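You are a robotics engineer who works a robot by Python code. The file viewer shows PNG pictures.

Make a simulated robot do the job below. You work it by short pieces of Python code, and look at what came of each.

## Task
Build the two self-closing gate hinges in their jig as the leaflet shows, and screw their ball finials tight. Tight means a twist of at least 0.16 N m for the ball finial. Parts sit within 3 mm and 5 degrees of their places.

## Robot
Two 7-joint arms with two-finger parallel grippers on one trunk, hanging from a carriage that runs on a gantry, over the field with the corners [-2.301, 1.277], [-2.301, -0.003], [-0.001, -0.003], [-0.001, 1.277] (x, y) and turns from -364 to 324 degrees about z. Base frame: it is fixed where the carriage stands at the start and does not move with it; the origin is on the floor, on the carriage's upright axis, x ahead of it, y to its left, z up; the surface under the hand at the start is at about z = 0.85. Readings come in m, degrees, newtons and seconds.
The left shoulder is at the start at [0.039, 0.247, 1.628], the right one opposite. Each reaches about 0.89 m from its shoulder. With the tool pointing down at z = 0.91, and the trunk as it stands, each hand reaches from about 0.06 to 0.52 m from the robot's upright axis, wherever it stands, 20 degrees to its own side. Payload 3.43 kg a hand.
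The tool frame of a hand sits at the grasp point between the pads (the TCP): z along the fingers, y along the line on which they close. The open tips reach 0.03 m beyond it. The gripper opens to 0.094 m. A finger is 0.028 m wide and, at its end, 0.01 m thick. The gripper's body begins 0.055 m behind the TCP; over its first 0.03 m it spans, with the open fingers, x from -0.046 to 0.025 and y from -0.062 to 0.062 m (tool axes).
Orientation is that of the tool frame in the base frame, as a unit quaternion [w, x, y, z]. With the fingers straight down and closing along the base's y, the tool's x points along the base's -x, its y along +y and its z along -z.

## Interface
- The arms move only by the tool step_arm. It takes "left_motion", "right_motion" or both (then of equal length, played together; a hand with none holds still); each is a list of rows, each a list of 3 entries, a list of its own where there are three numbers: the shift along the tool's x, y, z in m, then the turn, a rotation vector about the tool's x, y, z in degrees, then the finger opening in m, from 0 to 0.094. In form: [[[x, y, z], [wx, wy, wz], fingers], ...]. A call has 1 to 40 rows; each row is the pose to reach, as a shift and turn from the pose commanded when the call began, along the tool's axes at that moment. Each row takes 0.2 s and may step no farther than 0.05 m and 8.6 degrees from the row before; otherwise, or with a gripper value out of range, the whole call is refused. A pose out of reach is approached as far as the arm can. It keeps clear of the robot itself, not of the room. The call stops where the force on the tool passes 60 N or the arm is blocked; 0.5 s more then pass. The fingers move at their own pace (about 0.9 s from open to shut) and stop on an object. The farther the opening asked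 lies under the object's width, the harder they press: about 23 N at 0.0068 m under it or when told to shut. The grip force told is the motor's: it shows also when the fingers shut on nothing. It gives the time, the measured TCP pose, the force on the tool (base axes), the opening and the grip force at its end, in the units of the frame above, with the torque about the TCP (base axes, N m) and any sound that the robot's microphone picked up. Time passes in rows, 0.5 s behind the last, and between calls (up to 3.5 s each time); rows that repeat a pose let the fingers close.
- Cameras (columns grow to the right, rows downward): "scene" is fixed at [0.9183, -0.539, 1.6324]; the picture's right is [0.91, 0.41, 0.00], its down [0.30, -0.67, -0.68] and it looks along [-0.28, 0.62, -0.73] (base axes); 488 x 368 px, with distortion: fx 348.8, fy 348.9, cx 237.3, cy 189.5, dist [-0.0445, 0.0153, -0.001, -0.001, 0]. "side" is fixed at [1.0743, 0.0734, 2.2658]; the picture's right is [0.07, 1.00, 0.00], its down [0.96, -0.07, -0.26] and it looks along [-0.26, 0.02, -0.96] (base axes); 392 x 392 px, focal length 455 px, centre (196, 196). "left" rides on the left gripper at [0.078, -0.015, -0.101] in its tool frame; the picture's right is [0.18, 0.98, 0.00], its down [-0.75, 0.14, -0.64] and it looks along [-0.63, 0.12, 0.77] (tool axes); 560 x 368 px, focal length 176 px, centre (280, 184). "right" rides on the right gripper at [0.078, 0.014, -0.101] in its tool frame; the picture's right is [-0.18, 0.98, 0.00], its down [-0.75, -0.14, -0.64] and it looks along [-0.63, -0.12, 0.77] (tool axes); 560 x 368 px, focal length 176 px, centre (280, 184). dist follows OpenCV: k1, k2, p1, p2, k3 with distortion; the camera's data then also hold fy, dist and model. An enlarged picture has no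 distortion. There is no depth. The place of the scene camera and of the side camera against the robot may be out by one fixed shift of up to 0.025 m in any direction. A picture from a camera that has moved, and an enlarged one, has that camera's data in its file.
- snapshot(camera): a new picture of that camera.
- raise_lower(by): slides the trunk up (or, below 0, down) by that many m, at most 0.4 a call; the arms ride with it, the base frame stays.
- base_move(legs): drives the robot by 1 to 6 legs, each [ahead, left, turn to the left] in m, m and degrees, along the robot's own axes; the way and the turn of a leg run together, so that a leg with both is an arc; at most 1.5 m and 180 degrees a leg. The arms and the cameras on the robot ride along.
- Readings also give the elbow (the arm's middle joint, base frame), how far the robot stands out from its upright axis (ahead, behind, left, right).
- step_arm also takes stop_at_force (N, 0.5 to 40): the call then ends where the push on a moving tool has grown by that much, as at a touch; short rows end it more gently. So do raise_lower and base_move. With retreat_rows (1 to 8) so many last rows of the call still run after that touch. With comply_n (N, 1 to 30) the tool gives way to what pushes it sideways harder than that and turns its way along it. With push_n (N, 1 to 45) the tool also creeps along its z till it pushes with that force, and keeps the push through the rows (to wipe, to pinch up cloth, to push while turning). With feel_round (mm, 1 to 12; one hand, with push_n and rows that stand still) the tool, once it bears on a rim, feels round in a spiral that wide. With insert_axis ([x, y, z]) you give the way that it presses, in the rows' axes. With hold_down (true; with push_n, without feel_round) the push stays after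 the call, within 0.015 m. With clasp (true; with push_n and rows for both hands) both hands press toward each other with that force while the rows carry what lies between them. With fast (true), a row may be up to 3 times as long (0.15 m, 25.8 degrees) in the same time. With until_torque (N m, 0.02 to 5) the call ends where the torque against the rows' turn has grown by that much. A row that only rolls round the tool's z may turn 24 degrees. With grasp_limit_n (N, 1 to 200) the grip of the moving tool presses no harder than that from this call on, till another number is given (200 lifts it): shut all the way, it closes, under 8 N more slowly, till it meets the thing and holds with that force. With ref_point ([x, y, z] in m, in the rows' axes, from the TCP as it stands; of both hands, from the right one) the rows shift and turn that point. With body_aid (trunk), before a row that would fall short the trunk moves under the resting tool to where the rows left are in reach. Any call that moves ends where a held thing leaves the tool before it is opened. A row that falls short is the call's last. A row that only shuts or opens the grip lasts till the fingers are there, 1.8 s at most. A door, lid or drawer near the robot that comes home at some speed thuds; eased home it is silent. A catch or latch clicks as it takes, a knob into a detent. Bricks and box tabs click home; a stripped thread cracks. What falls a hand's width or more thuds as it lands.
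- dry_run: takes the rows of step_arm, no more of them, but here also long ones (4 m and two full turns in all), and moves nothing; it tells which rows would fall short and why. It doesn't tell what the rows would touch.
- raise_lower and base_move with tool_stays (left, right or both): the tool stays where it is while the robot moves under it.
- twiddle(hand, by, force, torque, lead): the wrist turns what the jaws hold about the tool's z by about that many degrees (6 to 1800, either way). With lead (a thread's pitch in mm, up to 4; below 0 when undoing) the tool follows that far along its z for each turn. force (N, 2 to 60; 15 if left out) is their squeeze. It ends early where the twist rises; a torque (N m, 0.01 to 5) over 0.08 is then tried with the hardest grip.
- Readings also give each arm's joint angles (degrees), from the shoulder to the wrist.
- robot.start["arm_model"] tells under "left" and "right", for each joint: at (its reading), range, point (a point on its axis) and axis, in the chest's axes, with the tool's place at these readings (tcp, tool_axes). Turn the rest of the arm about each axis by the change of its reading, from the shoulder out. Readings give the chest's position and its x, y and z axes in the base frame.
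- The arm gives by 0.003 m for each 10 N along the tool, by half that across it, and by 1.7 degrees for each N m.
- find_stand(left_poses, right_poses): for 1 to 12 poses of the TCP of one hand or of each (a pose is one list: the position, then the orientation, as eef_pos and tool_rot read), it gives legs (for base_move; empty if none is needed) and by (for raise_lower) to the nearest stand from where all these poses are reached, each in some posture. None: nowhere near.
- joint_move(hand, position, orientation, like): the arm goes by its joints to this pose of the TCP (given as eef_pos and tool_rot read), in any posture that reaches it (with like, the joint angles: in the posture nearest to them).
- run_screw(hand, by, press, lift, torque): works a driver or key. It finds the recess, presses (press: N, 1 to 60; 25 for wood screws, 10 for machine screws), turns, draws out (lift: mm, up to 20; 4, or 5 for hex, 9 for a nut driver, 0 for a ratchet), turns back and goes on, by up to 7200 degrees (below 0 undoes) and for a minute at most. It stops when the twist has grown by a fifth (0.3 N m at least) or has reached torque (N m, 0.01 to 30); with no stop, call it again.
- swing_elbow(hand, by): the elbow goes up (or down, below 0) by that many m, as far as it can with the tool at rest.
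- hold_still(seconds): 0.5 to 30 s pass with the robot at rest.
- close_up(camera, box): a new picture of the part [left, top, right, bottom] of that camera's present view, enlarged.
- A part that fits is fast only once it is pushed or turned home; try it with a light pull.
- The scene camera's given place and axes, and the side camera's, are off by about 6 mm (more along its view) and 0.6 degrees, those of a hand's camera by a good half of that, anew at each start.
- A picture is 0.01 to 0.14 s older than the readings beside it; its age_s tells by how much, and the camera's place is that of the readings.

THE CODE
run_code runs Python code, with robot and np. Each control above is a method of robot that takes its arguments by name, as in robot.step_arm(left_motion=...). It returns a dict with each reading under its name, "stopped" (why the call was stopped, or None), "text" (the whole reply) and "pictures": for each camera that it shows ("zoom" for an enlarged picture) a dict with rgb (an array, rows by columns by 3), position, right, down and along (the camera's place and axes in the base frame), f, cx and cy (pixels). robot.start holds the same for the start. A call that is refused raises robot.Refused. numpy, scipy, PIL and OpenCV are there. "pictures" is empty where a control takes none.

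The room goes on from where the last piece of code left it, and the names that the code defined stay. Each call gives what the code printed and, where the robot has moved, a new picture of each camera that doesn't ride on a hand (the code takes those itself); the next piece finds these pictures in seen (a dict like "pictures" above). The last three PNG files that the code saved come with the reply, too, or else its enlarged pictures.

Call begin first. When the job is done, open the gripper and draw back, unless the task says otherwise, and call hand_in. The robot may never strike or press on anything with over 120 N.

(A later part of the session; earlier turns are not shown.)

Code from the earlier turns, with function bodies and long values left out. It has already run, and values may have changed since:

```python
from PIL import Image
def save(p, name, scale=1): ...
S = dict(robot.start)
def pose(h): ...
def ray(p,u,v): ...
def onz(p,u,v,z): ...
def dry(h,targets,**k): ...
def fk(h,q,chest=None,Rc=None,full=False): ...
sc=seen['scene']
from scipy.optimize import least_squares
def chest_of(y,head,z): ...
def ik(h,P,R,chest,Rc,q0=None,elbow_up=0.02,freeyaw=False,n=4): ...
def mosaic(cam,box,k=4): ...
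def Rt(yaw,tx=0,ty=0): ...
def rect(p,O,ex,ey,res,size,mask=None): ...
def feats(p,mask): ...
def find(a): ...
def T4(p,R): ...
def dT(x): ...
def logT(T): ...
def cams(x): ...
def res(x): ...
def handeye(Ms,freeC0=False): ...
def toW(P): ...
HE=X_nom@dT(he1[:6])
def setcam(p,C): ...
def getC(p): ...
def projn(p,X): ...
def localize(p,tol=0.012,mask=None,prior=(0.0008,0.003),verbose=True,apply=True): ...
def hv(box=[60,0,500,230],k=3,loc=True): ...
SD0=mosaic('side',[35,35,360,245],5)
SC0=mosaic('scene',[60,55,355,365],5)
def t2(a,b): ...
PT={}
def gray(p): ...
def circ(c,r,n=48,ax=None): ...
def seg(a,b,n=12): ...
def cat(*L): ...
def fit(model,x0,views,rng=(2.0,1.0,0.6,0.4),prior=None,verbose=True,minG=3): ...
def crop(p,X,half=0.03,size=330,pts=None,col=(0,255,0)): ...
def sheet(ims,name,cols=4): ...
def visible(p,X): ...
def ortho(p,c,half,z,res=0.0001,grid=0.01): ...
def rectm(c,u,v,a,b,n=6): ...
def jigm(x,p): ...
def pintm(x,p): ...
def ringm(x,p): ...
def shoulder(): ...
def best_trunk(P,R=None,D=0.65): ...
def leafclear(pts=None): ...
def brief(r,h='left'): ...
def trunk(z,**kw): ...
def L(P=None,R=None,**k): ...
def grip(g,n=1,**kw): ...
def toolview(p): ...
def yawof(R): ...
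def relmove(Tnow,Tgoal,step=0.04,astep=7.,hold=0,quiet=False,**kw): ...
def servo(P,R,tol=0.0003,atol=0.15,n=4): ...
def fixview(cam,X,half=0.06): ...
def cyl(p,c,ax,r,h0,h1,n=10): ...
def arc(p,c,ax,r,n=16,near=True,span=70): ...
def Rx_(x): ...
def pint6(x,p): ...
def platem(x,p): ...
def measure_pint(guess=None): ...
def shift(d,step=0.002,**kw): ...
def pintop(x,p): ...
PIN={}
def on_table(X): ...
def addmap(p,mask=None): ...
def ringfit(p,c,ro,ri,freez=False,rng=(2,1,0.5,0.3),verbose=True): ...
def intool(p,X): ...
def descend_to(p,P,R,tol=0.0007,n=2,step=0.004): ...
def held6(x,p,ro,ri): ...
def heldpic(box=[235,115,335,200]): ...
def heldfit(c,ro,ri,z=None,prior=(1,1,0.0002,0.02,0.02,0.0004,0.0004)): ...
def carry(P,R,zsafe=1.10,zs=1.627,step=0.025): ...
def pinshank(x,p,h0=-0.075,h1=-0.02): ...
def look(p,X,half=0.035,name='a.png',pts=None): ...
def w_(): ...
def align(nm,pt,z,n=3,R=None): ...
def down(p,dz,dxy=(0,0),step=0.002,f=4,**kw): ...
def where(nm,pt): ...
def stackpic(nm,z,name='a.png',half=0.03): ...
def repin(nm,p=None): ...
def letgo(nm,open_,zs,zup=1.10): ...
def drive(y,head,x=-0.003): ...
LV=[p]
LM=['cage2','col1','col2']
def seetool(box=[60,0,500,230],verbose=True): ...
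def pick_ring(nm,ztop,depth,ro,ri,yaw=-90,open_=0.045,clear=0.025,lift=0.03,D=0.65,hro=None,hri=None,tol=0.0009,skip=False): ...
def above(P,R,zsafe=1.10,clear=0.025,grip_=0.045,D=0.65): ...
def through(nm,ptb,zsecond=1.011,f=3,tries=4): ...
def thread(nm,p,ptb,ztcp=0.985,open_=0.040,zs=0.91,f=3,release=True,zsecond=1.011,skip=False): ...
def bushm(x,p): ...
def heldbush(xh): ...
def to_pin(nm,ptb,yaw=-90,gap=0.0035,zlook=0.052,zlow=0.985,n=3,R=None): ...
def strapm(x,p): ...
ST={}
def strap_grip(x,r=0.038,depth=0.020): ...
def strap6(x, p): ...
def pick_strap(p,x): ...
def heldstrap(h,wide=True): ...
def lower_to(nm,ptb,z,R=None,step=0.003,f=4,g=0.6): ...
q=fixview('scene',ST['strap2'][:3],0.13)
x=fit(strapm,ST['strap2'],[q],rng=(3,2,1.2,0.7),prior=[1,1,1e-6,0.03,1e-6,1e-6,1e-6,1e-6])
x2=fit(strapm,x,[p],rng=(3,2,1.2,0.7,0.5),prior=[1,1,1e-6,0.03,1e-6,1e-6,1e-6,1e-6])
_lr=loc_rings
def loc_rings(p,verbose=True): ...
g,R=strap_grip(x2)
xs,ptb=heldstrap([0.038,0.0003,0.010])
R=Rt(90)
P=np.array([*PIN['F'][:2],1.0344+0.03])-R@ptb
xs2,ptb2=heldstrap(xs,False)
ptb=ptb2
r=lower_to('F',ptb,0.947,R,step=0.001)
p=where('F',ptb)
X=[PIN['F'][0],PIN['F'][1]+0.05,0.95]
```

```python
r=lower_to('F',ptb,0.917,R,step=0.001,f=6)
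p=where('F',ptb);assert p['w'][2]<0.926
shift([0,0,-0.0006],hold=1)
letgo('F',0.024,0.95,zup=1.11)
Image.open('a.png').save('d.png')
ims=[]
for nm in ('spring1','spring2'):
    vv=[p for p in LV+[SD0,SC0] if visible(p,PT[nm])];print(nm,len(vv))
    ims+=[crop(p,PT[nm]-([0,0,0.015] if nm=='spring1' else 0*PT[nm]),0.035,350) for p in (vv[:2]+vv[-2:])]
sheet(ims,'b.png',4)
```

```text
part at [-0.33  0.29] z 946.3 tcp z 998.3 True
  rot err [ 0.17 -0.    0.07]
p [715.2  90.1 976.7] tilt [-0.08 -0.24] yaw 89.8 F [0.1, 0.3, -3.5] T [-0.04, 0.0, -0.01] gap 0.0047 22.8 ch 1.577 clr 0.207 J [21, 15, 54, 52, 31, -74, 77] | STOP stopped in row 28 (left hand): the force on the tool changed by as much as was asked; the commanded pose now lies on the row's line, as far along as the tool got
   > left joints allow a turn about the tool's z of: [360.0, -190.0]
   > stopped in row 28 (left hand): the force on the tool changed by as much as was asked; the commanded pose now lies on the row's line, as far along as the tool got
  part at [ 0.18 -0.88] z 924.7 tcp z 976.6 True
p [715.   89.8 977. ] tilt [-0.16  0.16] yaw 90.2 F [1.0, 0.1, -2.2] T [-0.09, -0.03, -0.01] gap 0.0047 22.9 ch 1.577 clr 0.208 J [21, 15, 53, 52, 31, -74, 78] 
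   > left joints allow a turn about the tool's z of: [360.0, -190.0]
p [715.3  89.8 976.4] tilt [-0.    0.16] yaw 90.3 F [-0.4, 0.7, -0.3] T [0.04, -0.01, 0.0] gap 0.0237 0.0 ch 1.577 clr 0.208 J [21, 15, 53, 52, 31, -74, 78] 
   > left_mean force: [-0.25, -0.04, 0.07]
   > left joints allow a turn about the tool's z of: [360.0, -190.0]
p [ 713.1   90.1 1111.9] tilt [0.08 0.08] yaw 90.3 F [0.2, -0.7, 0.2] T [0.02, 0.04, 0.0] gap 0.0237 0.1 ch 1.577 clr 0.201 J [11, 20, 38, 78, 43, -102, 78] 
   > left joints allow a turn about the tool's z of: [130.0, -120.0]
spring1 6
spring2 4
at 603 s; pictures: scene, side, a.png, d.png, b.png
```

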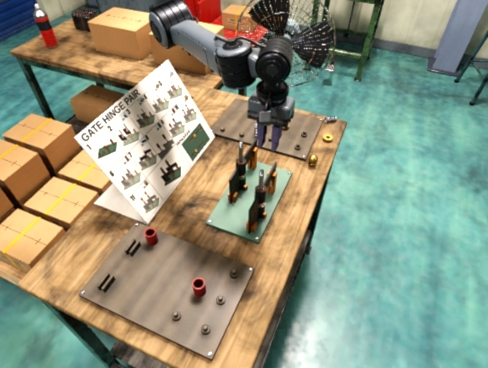

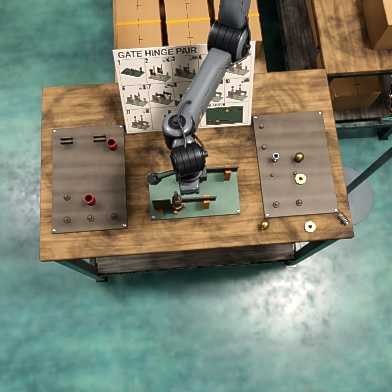

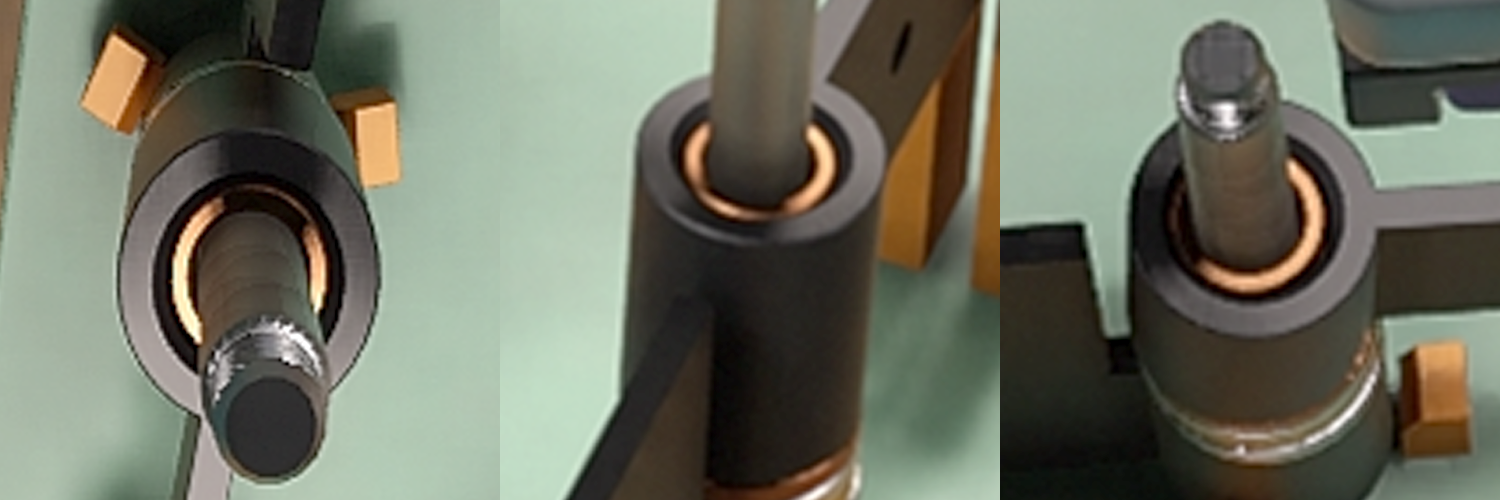

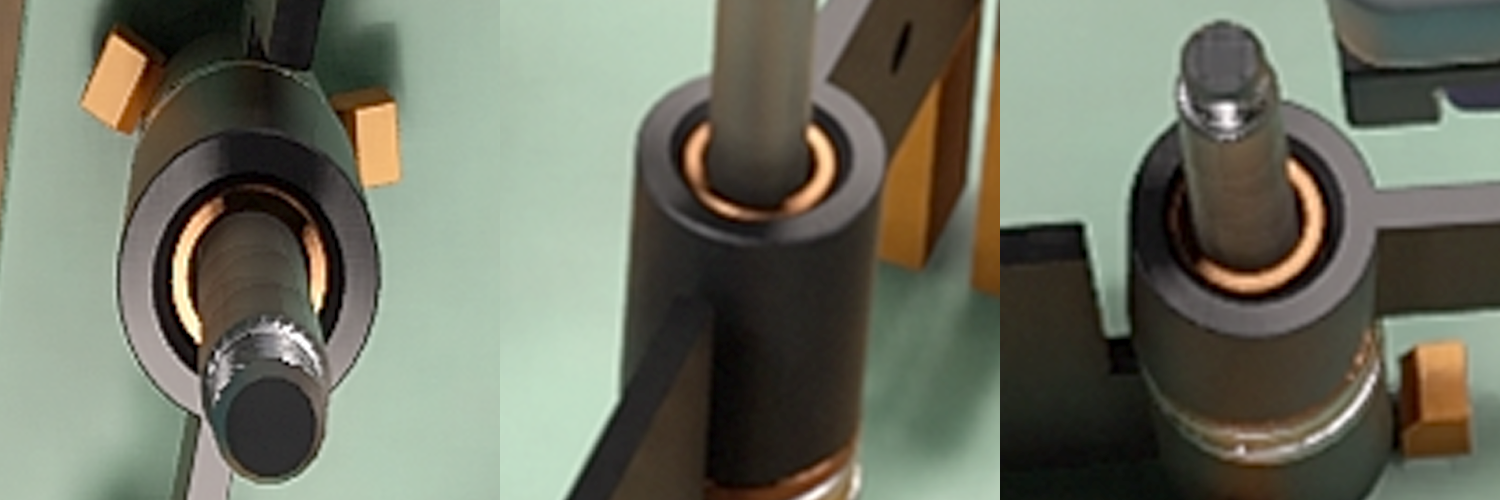

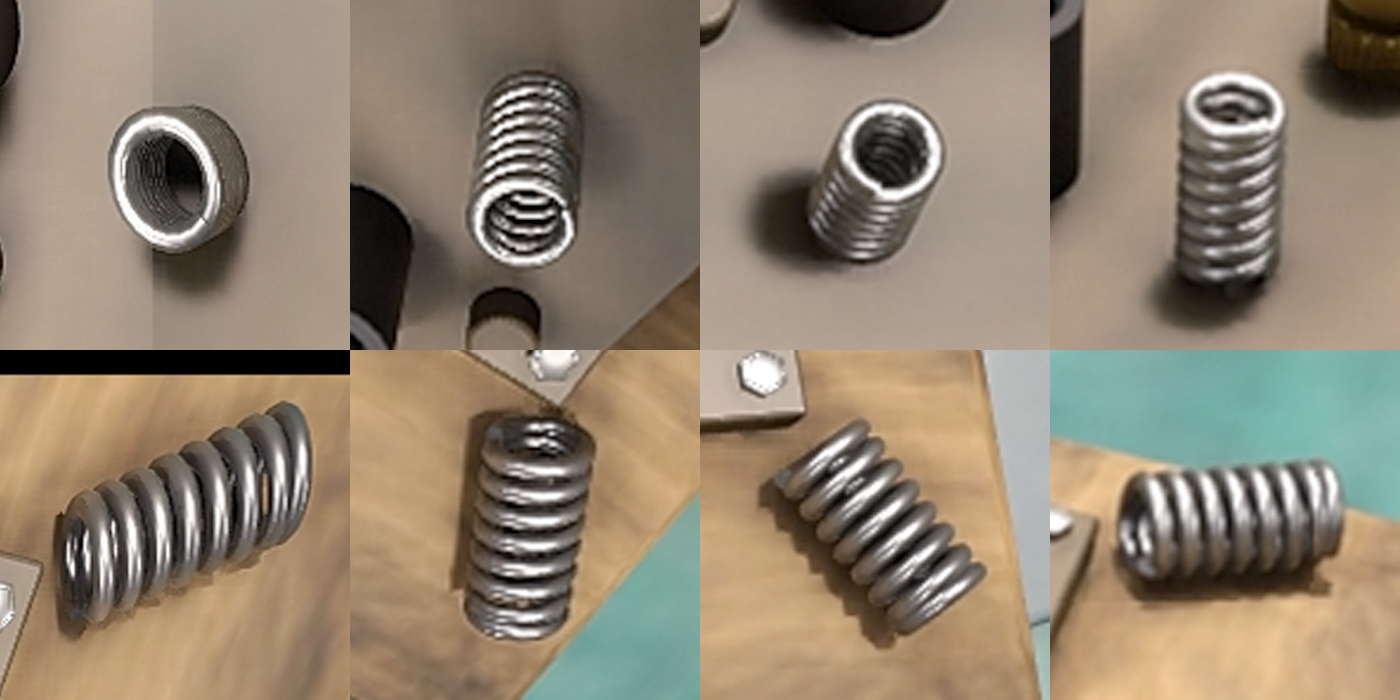

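```python
def spr_up(x,p):
    c=np.array([x[0],x[1],x[2]]);ez=np.array([0,0,1.])
    return cat(cyl(p,c,ez,x[3],-0.034,-0.003,14),arc(p,c-ez*0.001,ez,x[3],16,near=False,span=80))
vv=[p for p in LV+[SD0,SC0] if visible(p,PT['spring1'])]
S1=fit(spr_up,[*PT['spring1'][:2],0.899,0.0105],vv,rng=(1.5,1,0.7))
ims=[crop(p,S1[:3]-[0,0,0.015],0.035,350,spr_up(S1,p)[0]) for p in (vv[:2]+vv[-2:])]
def spr_lie(x,p):
    c=np.array(x[:3]);d=np.array([np.cos(x[3]),np.sin(x[3]),0]);h=x[5]/2
    s=np.sign((p['position']-c)@d)
    return cat(cyl(p,c,d,x[4],-h,h,24),arc(p,c-s*d*h,d,x[4]-0.001,12,span=70),arc(p,c+s*d*h,d,x[4]-0.001,12,span=70,near=False))
vv=[p for p in LV+[SD0,SC0] if visible(p,PT['spring2'])]
S2=fit(spr_lie,[*PT['spring2'][:2],0.86,np.radians(33),0.0105,0.038],vv,rng=(1.5,1,0.7))
ims+=[crop(p,S2[:3],0.035,350,spr_lie(S2,p)[0]) for p in vv]
sheet(ims,'b.png',4);print(np.degrees(S2[3]))
```

```text
fit [576.51 381.36 897.6   10.67] med 0.176 n 242
fit [792.43 577.61 859.35 531.82  10.5   37.45] med 0.211 n 250
30.47114160151418
at 603 s; pictures: b.png
```

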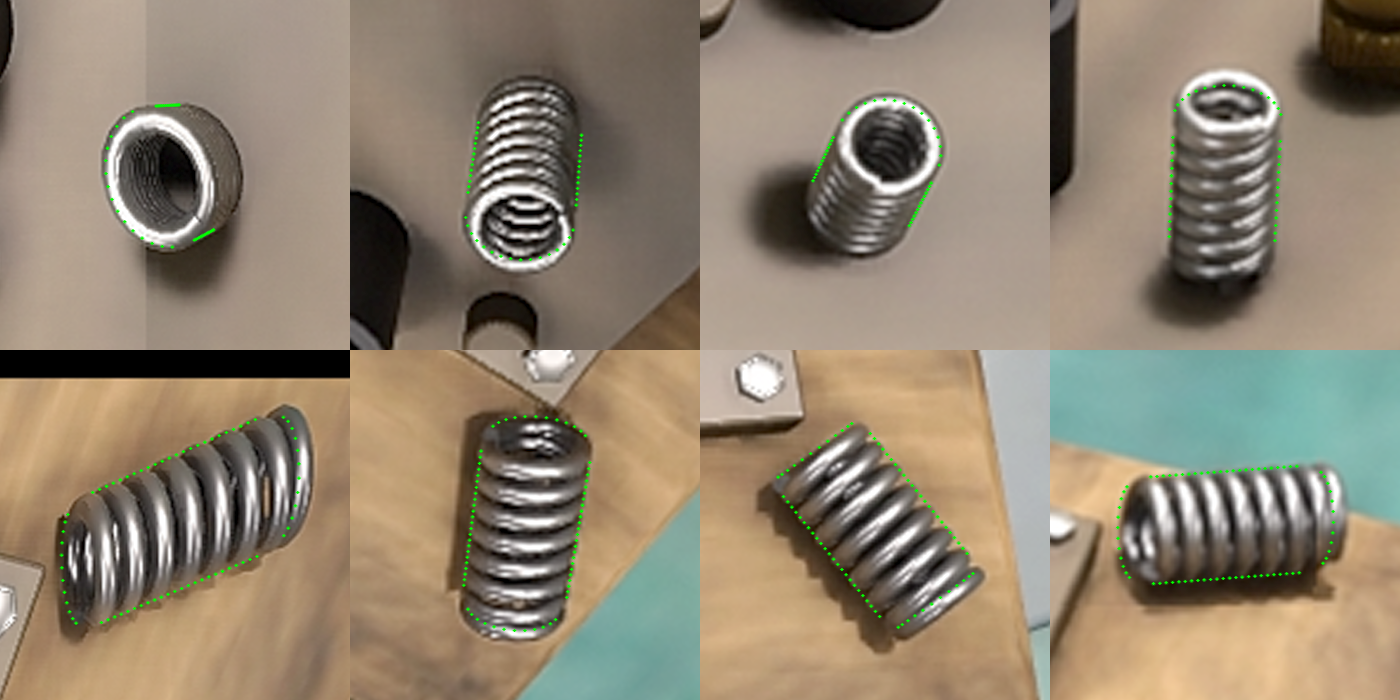

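```python
trunk(1.63)
L([0.66,0.25,1.13],Rt(0),quiet=True)
c=np.array([0.5763,0.3813,0.901]);R=Rt(-90);g=c+[0,0,0.012]
above(g,R,grip_=0.038,clear=0.03)
p=seetool()
def sprm(x,p,ax=np.array([0,0,1.]),L_=0.040):
    c=np.array(x[:3])   # centre of the top end; ax points from the bottom to the top
    return cat(cyl(p,c,ax,0.0108,-L_+0.003,-0.003,16),arc(p,c-ax*0.0008,ax,0.0105,16,near=False,span=70),arc(p,c-ax*(L_-0.001),ax,0.0106,16,span=70))
q=fixview('scene',c)
x=fit(sprm,c,[p,q],rng=(1.5,1,0.6),prior=[1,1,0.0005])
sheet([crop(p,c-[0,0,0.015],0.04,700,sprm(x,p)[0]),crop(q,c-[0,0,0.015],0.04,700,sprm(x,q)[0])],'a.png')
```

```text
p [ 714.    90.9 1161.1] tilt [-0.    0.16] yaw 90.3 F [0.0, -1.2, 0.4] T [-0.02, -0.01, 0.01] gap 0.0237 0.0 ch 1.625 clr 0.244 J [11, 20, 38, 78, 43, -102, 78] 
trunk 1.627 h 0.357
p [575.2 381.9 942.2] tilt [-0.    0.32] yaw -89.7 F [-0.4, -1.3, 0.0] T [0.01, 0.01, 0.0] gap 0.0379 0.1 ch 1.629 clr 0.165 J [-11, 2, 82, 68, -28, -66, -74] 
   > left joints allow a turn about the tool's z of: [230.0, -360.0]
loc: n 62 / 74 med 0.177 d mm [ 1.5   0.01 -0.43] deg [-0.03 -0.   -0.06]
  tool(pic) [576.62 381.84 941.81] tilt [0.  0.3] yaw -89.74
fit [576.62 381.1  900.66] med 0.141 n 118
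at 613 s; pictures: scene, side, a.png
```

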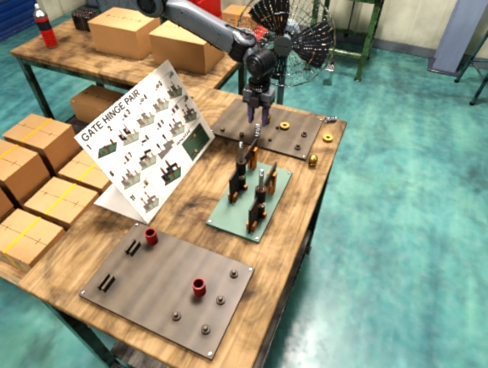

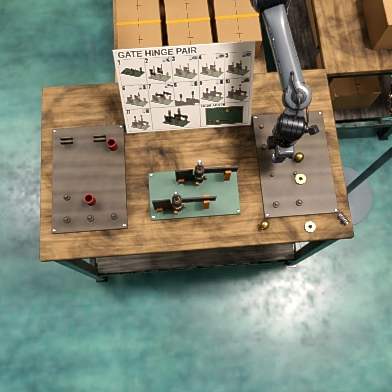

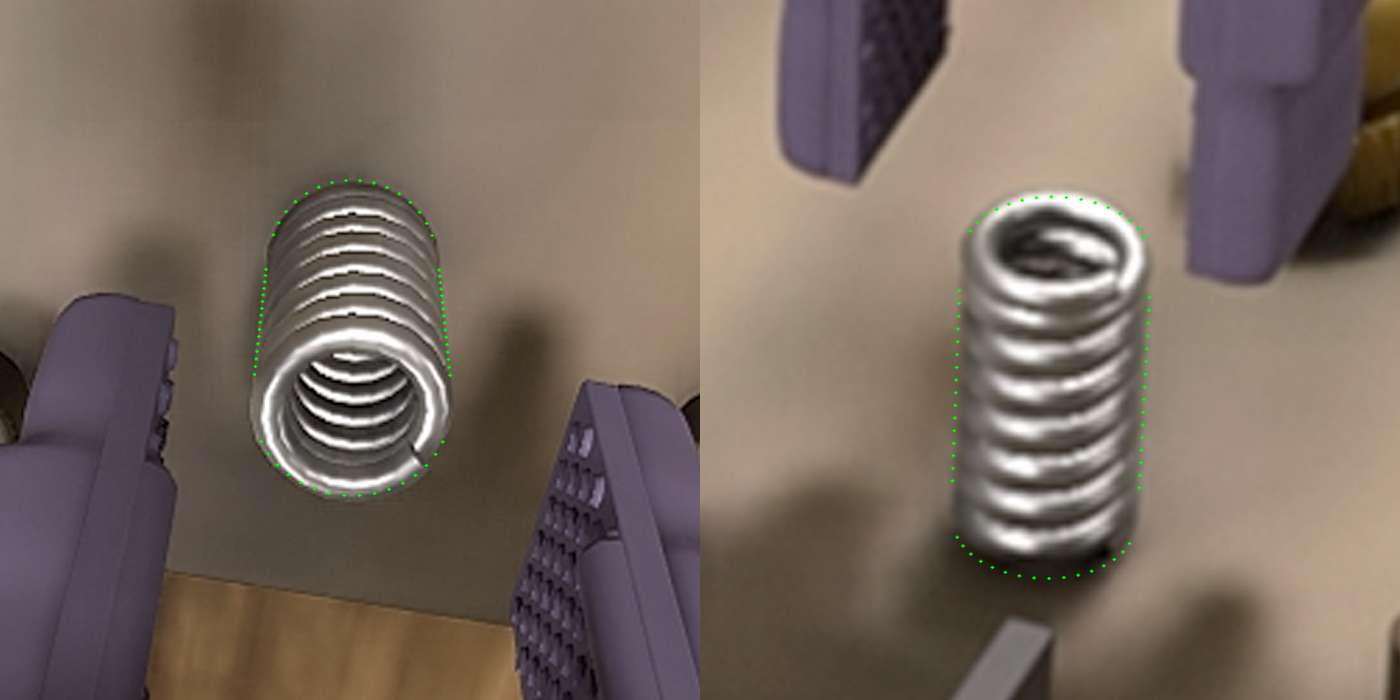

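```python
c=np.array([0.5766,0.3812,0.901]);g=c+[0,0,0.012]
LM[:]=[]
p=descend_to(p,g,R,tol=0.0009,n=1)
grip(0.0,2)
p=seetool();h=intool(p,c);print(h*1000);h[1]=0.0003
shift([0,0,0.03],step=0.003,hold=2)
def heldspr(h):
    z=heldpic([235,100,335,200])
    def m(x,p):
        top=np.array(x[:3]);bot=np.array([x[3],x[4],x[2]+0.04]);ax=(top-bot)/np.linalg.norm(top-bot)
        return sprm(top,p,ax)
    x=fit(m,[*h[:3],h[0],h[1]],[z],rng=(1.0,0.6,0.4),prior=[0.0003,0.0002,1e-6,0.0005,0.0005])
    sheet([crop(z,[0,0,0.03],0.03,700,m(x,z)[0])],'b.png');return np.array([x[3],x[4],x[2]+0.04])
pf=heldspr(h);ptb=0.5*(pf+h+[0,0,0.04]);print(ptb*1000)
assert 0.019<S['left_finger_gap']<0.023
p=to_pin('F',ptb,zlook=0.05,zlow=1.01)
look(p,PIN['F']+[0,0,0.01])
```

```text
p [575.1 381.7 914.3] tilt [ 0.24 -0.24] yaw -90.3 F [0.4, -0.3, -0.1] T [-0.01, 0.0, -0.01] gap 0.0379 0.1 ch 1.629 clr 0.166 J [-12, 5, 80, 59, -25, -60, -76] 
   > left joints allow a turn about the tool's z of: [240.0, -360.0]
  err [-0.6   0.03 -0.58] tilt [ 0.15 -0.2 ] True
p [575.1 381.7 914.3] tilt [ 0.24 -0.24] yaw -89.8 F [-0.4, 0.3, 0.8] T [0.0, 0.0, -0.01] gap 0.0194 22.9 ch 1.629 clr 0.166 J [-11, 5, 80, 59, -25, -60, -76] 
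   > left_mean force: [-0.31, -0.03, -0.03]
   > left joints allow a turn about the tool's z of: [240.0, -360.0]
loc: n 20 / 21 med 0.197 d mm [ 1.47 -0.49 -0.81] deg [0.05 0.   0.09]
  tool(pic) [576.7  381.32 913.43] tilt [ 0.24 -0.19] yaw -89.74
[-0.0728 -0.1482 12.4286]
p [578.2 380.3 945.4] tilt [ 0.24 -0.24] yaw -89.8 F [-0.4, 0.3, 0.3] T [-0.04, -0.03, 0.02] gap 0.0194 23.2 ch 1.629 clr 0.166 J [-11, 2, 83, 68, -29, -66, -73] 
   > left_mean force: [-0.25, -0.19, -0.19]
   > left joints allow a turn about the tool's z of: [230.0, -360.0]
fit [-0.48  0.43 12.43 -0.03  0.23] med 0.041 n 48
[-0.0534  0.2672 52.4286]
p [ 715.1   50.3 1134.4] tilt [0.08 0.24] yaw -90.2 F [-0.1, 0.6, 0.0] T [-0.03, 0.0, -0.01] gap 0.0194 23.1 ch 1.595 clr 0.220 J [18, 16, 55, 75, -34, -101, -41] 
p [ 713.3   50.1 1135.3] tilt [-0.41  0.08] yaw -89.8 F [-0.2, -0.3, -0.4] T [0.06, -0.03, 0.0] gap 0.0194 22.8 ch 1.595 clr 0.219 J [18, 16, 55, 76, -34, -101, -41] 
   > left joints allow a turn about the tool's z of: [170.0, -30.0]
  pin F moved [0.04 0.02 0.  ] True
  align err [-0.31  1.17 -1.27] [ 0.19  0.24 -0.17] True
  align err [-0.25 -0.43  0.06] [-0.32  0.01  0.35] True
  align err [-0.52  0.37  0.33] [ 0.12 -0.18 -0.03] True
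  align err [-0.62  0.23 -0.45] [ 0.12 -0.2  -0.03] True
at 630 s; pictures: scene, side, b.png, c.png, a.png
```

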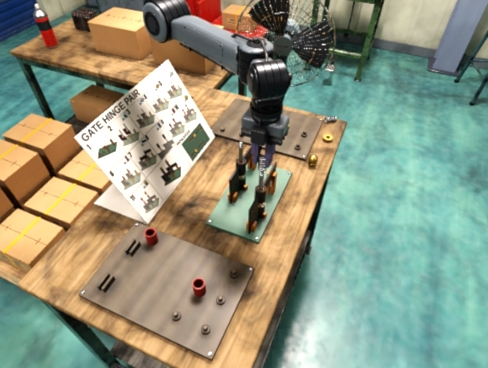

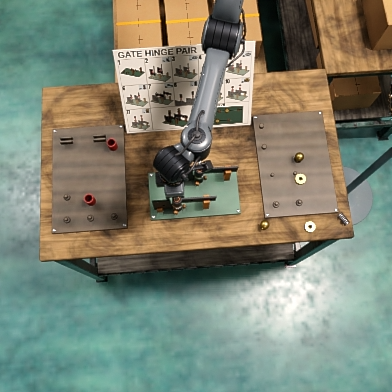

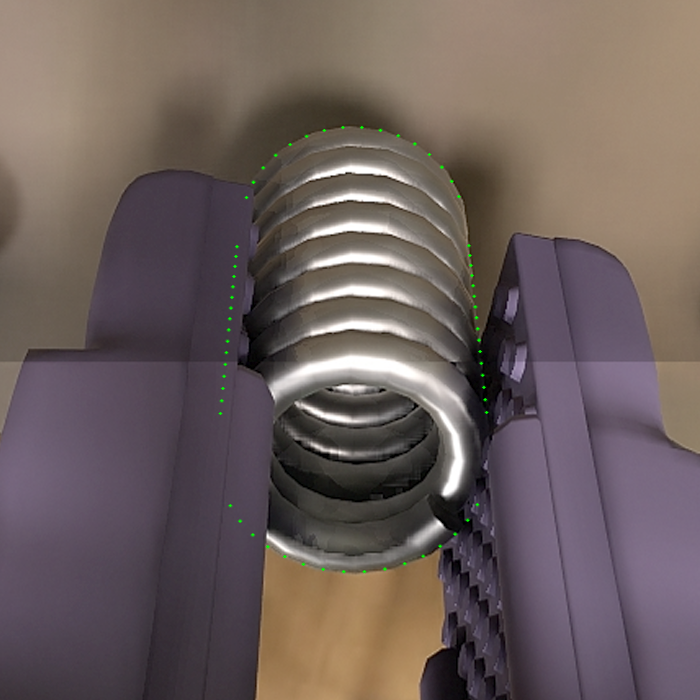

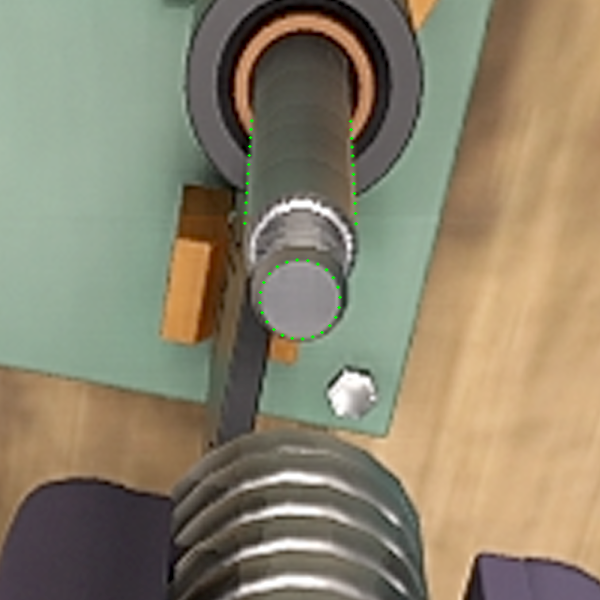

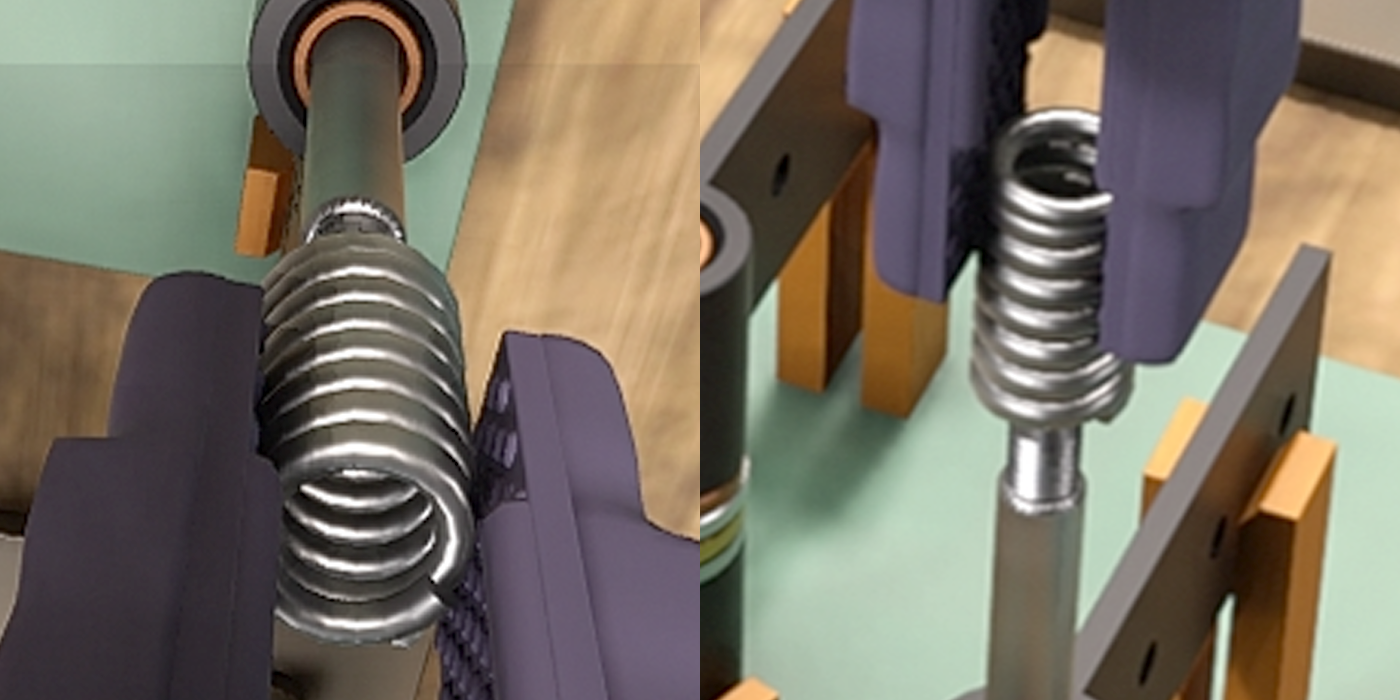

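```python
ok=thread('F',p,ptb,ztcp=0.968+ptb[2],open_=0.036,zs=0.98);print(ok)
```

```text
p [ 714.6   52.5 1077. ] tilt [-0.08 -0.08] yaw -90.0 F [0.5, 0.2, -1.0] T [-0.02, 0.01, 0.01] gap 0.0194 23.5 ch 1.595 clr 0.221 J [15, 18, 51, 67, -32, -90, -39] 
   > left joints allow a turn about the tool's z of: [210.0, -360.0]
  part at [-0.69  0.79] z 1025.1 tcp z 1077.6 True
p [ 713.3   51.3 1063.6] tilt [-0.08 -0.08] yaw -90.0 F [0.3, -1.3, -0.6] T [-0.01, -0.01, 0.01] gap 0.0194 22.8 ch 1.595 clr 0.223 J [14, 19, 50, 64, -31, -88, -39] 
   > left joints allow a turn about the tool's z of: [210.0, -360.0]
  part at [-0.66  0.03] z 1011.3 tcp z 1063.8 True
p [ 715.2   51.7 1021.3] tilt [-0.08 -0.08] yaw -90.0 F [-0.2, -0.5, -1.0] T [-0.02, 0.01, -0.03] gap 0.0194 22.6 ch 1.595 clr 0.236 J [14, 22, 45, 55, -28, -79, -40] 
   > left joints allow a turn about the tool's z of: [260.0, -360.0]
  part at [ 1.01 -0.33] z 968.1 tcp z 1020.5 True
p [ 715.2   51.7 1021.4] tilt [-0.08 -0.08] yaw -90.0 F [0.0, 1.2, -0.5] T [0.01, -0.02, 0.0] gap 0.0358 0.0 ch 1.595 clr 0.236 J [14, 22, 45, 55, -28, -79, -39] 
   > left_mean force: [-0.31, -0.05, -0.41]
   > left joints allow a turn about the tool's z of: [260.0, -360.0]
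p [ 714.1   52.7 1099.4] tilt [-0.08 -0.08] yaw -90.0 F [-0.1, 0.3, 0.4] T [0.0, 0.06, 0.0] gap 0.0358 0.0 ch 1.595 clr 0.220 J [16, 17, 53, 70, -34, -94, -39] 
   > left joints allow a turn about the tool's z of: [210.0, -360.0]
True
at 645 s; pictures: scene, side, a.png
```

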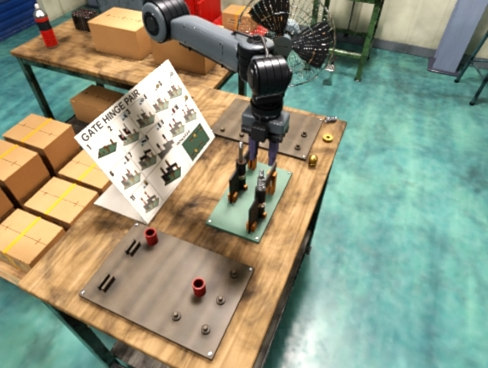

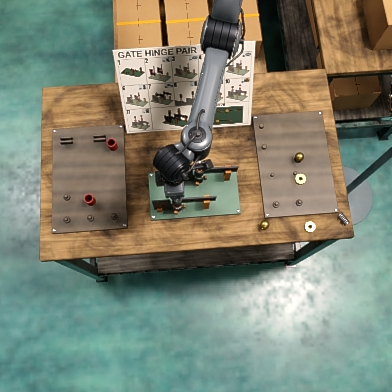

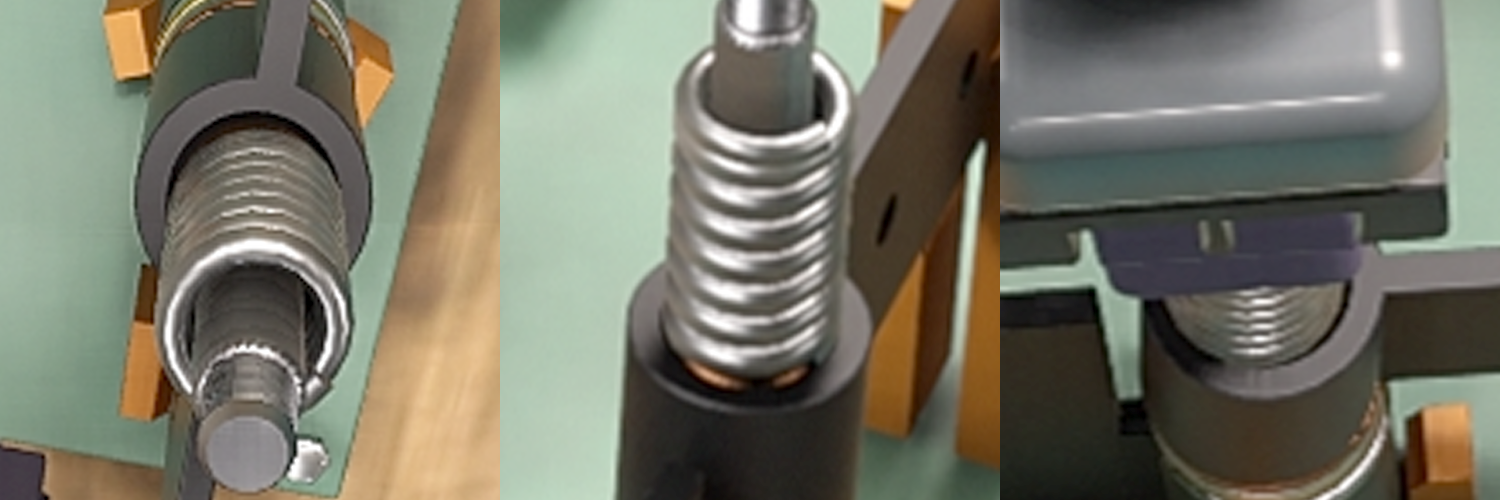

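```python
az=30.5;d2=np.array([np.cos(np.radians(az)),np.sin(np.radians(az)),0]);c2=np.array([0.7935,0.5782,0.8597])
for sgn in (1,-1):
    R=Rt(az-180,0,sgn*45);print(sgn,R[:,2],R[:,0])
Rpick=Rt(az-180,0,45)
gp=c2-0.007*d2-Rpick@np.array([-0.00725,0,0.0233]);print(gp)
Rplace=Rt(0,0,-45);print(Rplace[:,2],Rplace[:,0],Rplace@(Rpick.T@d2))
def ikd(P,R,y,head,z,q0):
    q,e,pts=ik('left',np.array(P),R,*chest_of(y,head,z),q0=np.array(q0,float),elbow_up=0.0,n=1)
    return q.round(0),round(e,4),pts[3].round(3),round(leafclear(pts),3)
for y in (0.22,0.35,0.45,0.52):
    for z in (1.45,1.42):
        print(y,z,ikd(gp,Rpick,y,-72,z,[-10,20,80,55,30,-30,-150]))
print(ikd([0.60,0.127,1.09],Rplace,0.22,-72,1.627,[0,0,60,95,0,-50,0]),ikd([0.60,0.127,1.01],Rplace,0.22,-72,1.627,[0,0,60,95,0,-50,0]))
```

```text
1 [ 0.6093  0.3589 -0.7071] [0.6093 0.3589 0.7071]
-1 [-0.6093 -0.3589 -0.7071] [ 0.6093  0.3589 -0.7071]
[0.7777 0.5689 0.8813]
[ 0.7071  0.     -0.7071] [-0.7071  0.     -0.7071] [ 0. -0. -1.]
0.22 1.45 (array([ -28.,   20.,   69.,   56.,   -3.,  -29., -131.]), np.float64(0.0), array([0.343, 0.432, 1.174]), np.float64(0.15))
0.22 1.42 (array([ -41.,   24.,   57.,   63.,   -6.,  -32., -108.]), np.float64(0.0), array([0.342, 0.484, 1.184]), np.float64(0.184))
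0.35 1.45 (array([ -20.,   15.,   59.,   69.,   12.,  -40., -137.]), np.float64(0.0), array([0.325, 0.515, 1.144]), np.float64(0.206))
0.35 1.42 (array([ -23.,   14.,   59.,   76.,   11.,  -45., -136.]), np.float64(0.0), array([0.317, 0.529, 1.119]), np.float64(0.205))
0.45 1.45 (array([ -15.,   16.,   45.,   71.,   26.,  -46., -139.]), np.float64(0.0), array([0.337, 0.583, 1.136]), np.float64(0.266))
0.45 1.42 (array([ -23.,   20.,   41.,   78.,   22.,  -54., -129.]), np.float64(0.0), array([0.343, 0.623, 1.123]), np.float64(0.284))
0.52 1.45 (array([ -12.,   20.,   33.,   69.,   33.,  -51., -135.]), np.float64(0.0), array([0.359, 0.634, 1.138]), np.float64(0.28))
0.52 1.42 (array([ -13.,   19.,   34.,   75.,   36.,  -55., -139.]), np.float64(0.0), array([0.355, 0.642, 1.109]), np.float64(0.276))
(array([-25.,   4.,  15., 102.,  44., -46.,  20.]), np.float64(0.0), array([0.24 , 0.375, 1.307]), np.float64(0.156)) (array([-19.,   0.,  19.,  86.,  36., -34.,  26.]), np.float64(0.0), array([0.232, 0.34 , 1.297]), np.float64(0.113))
at 645 s; pictures: none, as the robot has not moved
```

```python
trunk(1.63)
L([0.68,0.2,1.13],Rt(-110),quiet=True)
drive(0.36,-72)
P1=gp+[0,0,0.225]
print(dry('left',[([0.72,0.45,1.12],Rt(-140,0,20)),(P1,Rpick)]))
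print(dry('left',[(P1,Rpick)]))
```

```text
p [ 715.7   52.2 1129.8] tilt [-0.08 -0.08] yaw -90.0 F [0.3, 0.3, -0.9] T [-0.02, -0.01, 0.01] gap 0.0358 0.1 ch 1.627 clr 0.249 J [16, 17, 53, 70, -32, -94, -40] 
p [ 677.8  341.2 1128.4] tilt [-0.07  0.09] yaw -110.5 F [0.2, 0.0, -0.4] T [-0.01, 0.0, -0.02] gap 0.0358 0.1 ch 1.626 clr 0.212 J [10, 9, 78, 86, -51, -100, -66] 
[-0.0035, 0.3608, -71.7] right [-0.1024, -0.1409, 1.144] [-0.2135, 0.2, 1.2916]
every row is in reach
every row is in reach
at 649 s; pictures: scene, side
```

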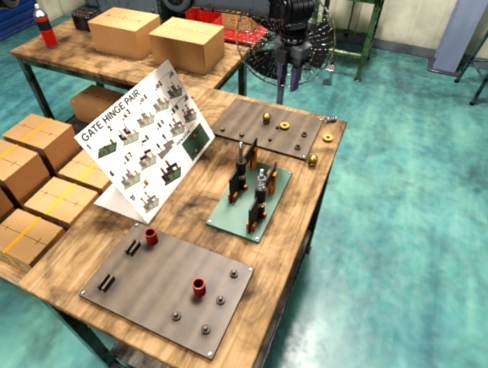

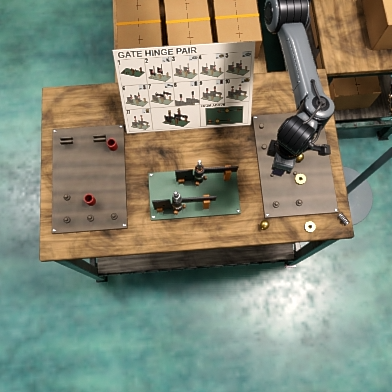

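```python
L(P1,Rpick,grip=0.040,step=0.025,astep=5)
print(S['left_elbow'])
p=seetool();save(p,'b.png')
trunk(1.50)
print(S['left_elbow'],S['right_eef_pos'])
p=seetool();save(p,'a.png')
```

```text
p [ 777.   568.9 1104.8] tilt [34.57 20.67] yaw -149.5 F [0.0, -1.1, -0.2] T [0.01, -0.01, -0.03] gap 0.0398 0.1 ch 1.626 clr 0.432 J [-51, 40, 33, 79, -10, -50, -71] 
   > left joints allow a turn about the tool's z of: [150.0, -360.0]
[0.4064, 0.6397, 1.4491]
loc: few 10
  tool(pic) [ 777.   568.9 1104.8] tilt [34.57 20.67] yaw -149.51
p [776.9 569.7 978.8] tilt [34.57 20.67] yaw -149.5 F [1.5, -0.3, -0.1] T [0.02, 0.0, -0.01] gap 0.0398 0.1 ch 1.504 clr 0.371 J [-50, 39, 33, 78, -9, -50, -72] 
[0.4015, 0.6402, 1.3247] [-0.1033, -0.1414, 1.0178]
loc: few 4
  tool(pic) [776.9 569.7 978.8] tilt [34.57 20.67] yaw -149.51
at 655 s; pictures: scene, side, b.png, a.png
```

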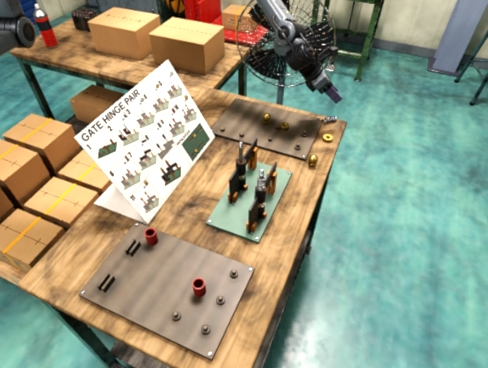

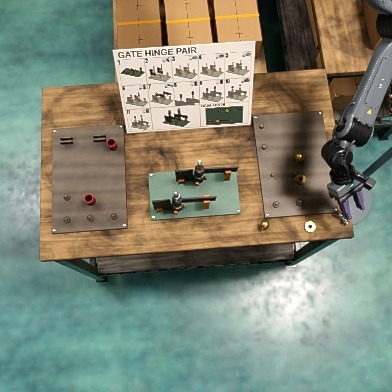

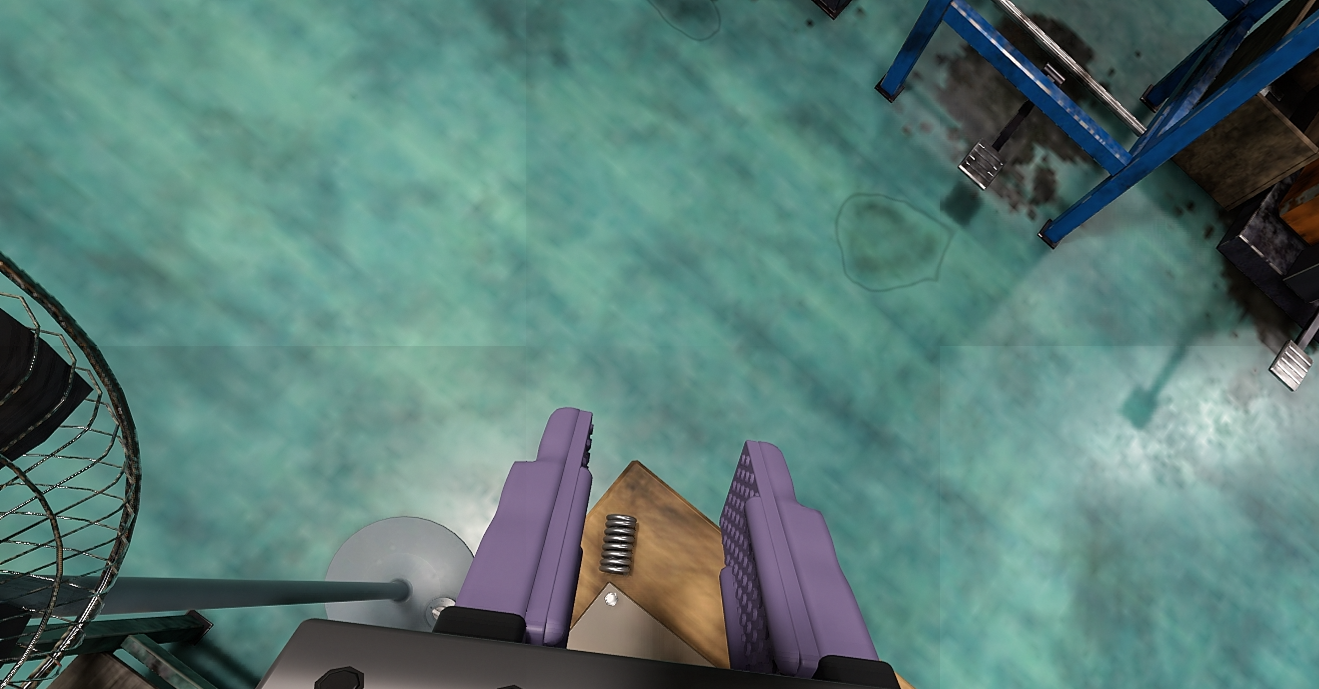

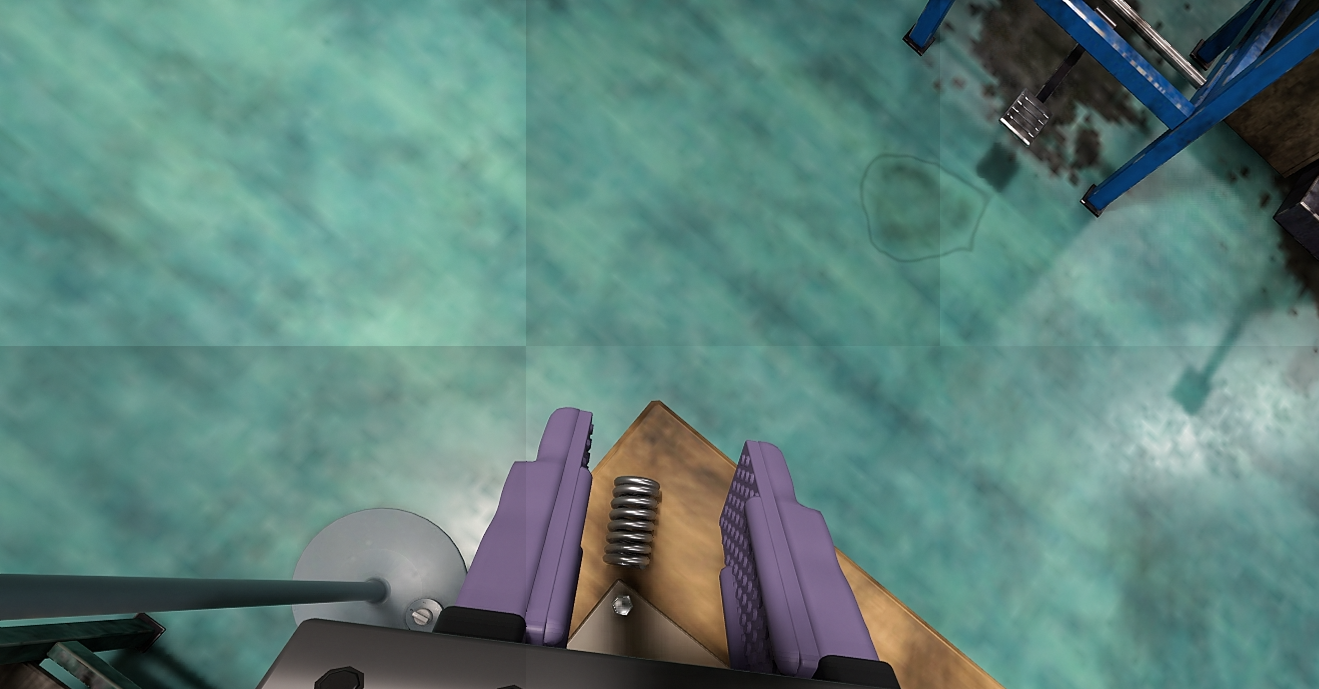

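```python
print('pole',onz(p,380,590,0.03))
rays=[ray(p,u,v) for u,v in []]
pb=dict(p);setcam(pb,T4([0.777,0.5689,1.1048],p['T'][:3,:3])@HE)
rays+=[ray(pb,u,v) for u,v in [(0,258),(90,350),(137,470),(115,570),(40,670)]]
rays+=[ray(LV[4],u,v) for u,v in [(1316,250),(1230,340),(1177,460),(1180,560),(1230,670)]]
l0=robot.start['pictures']['left']
rays+=[ray(l0,u/2,v/2) for u,v in [(1115,243),(1020,290),(958,400),(1000,510),(1110,568)]]
rays+=[ray(sc,u,v) for u,v in [(237,38),(335,40),(285,86),(250,72),(322,70)]]
def fanres(x):
    n=np.array([np.cos(x[3])*np.cos(x[4]),np.sin(x[3])*np.cos(x[4]),np.sin(x[4])]);out=[]
    e1=np.cross(n,[0,0,1]);e1/=np.linalg.norm(e1);e2=np.cross(n,e1);a=np.linspace(0,2*np.pi,720)
    C=x[:3]+x[5]*(np.outer(np.cos(a),e1)+np.outer(np.sin(a),e2))
    for o,d in rays: out.append(np.linalg.norm(np.cross(C-o,d),axis=1).min())
    fanres.C=C;return np.array(out)
s=least_squares(fanres,[0.52,0.8,0.98,-np.pi/2,0,0.2],diff_step=1e-3);print(s.x,np.degrees(s.x[3:5]),s.fun.round(3))
fanres(s.x);FAN=fanres.C;FANX=s.x
def fanclear(pts):
    x=FANX;n=np.array([np.cos(x[3])*np.cos(x[4]),np.sin(x[3])*np.cos(x[4]),np.sin(x[4])])
    D=np.vstack([x[:3]+(FAN[::10]-x[:3])*k+n*off for k,off in ((1,0),(0.8,0.06),(0.4,0.08),(0,0.08))])
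    A=np.vstack([pts[i]+np.outer(np.linspace(0,1,12),pts[j]-pts[i]) for i,j in ((1,3),(3,4),(4,5))])
    return np.linalg.norm(A[:,None]-D[None],axis=2).min()
pts=fk('left',S['left_joint angles'],full=True)[2]
print([round(fanclear(pts-[0,0,dz]),3) for dz in (0,0.04,0.07,0.1)])
```

```text
pole [0.5029 0.8871 0.03  ]
[ 0.5048  0.8695  0.9844 -1.4194  0.0653  0.2084] [-81.3257   3.743 ] [0.003 0.003 0.002 0.001 0.001 0.001 0.002 0.001 0.003 0.014 0.    0.001 0.003 0.01  0.012 0.    0.001 0.005 0.004 0.004]
[np.float64(0.241), np.float64(0.22), np.float64(0.205), np.float64(0.192)]
at 655 s; pictures: none, as the robot has not moved
```

```python
trunk(1.44)
def spr2(p,x0):
    def m(x,p_):
        c=np.array([x[0],x[1],0.8597]);d=np.array([np.cos(x[2]),np.sin(x[2]),0])
        return cat(cyl(p_,c,d,0.0104,-0.018,0.018,30),arc(p_,c-d*0.0193,d,0.0095,12,span=60),arc(p_,c+d*0.0193,d,0.0095,12,span=60))
    x=fit(m,x0,[p],rng=(2,1.2,0.8));return x,m(x,p)[0]
def hz():
    z=mosaic('left',[235,110,335,205],6);setcam(z,T4(*z['tool'])@HE);z['T']=T4(*z['tool']);return z
z=hz();x,ov=spr2(z,[c2[0],c2[1],np.radians(az)]);print(np.degrees(x[2]))
sheet([crop(z,c2,0.035,700,ov),crop(fixview('scene',c2),c2,0.06,700)],'a.png')
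```

```text
p [777.  569.6 915.2] tilt [34.57 20.67] yaw -149.5 F [-0.1, -0.2, -0.4] T [0.01, 0.01, -0.03] gap 0.0398 0.0 ch 1.436 clr 0.322 J [-51, 39, 34, 79, -9, -50, -72] 
fit [792.33 578.77 523.11] med 0.358 n 75
29.97204036723039
at 656 s; pictures: scene, side, a.png
```

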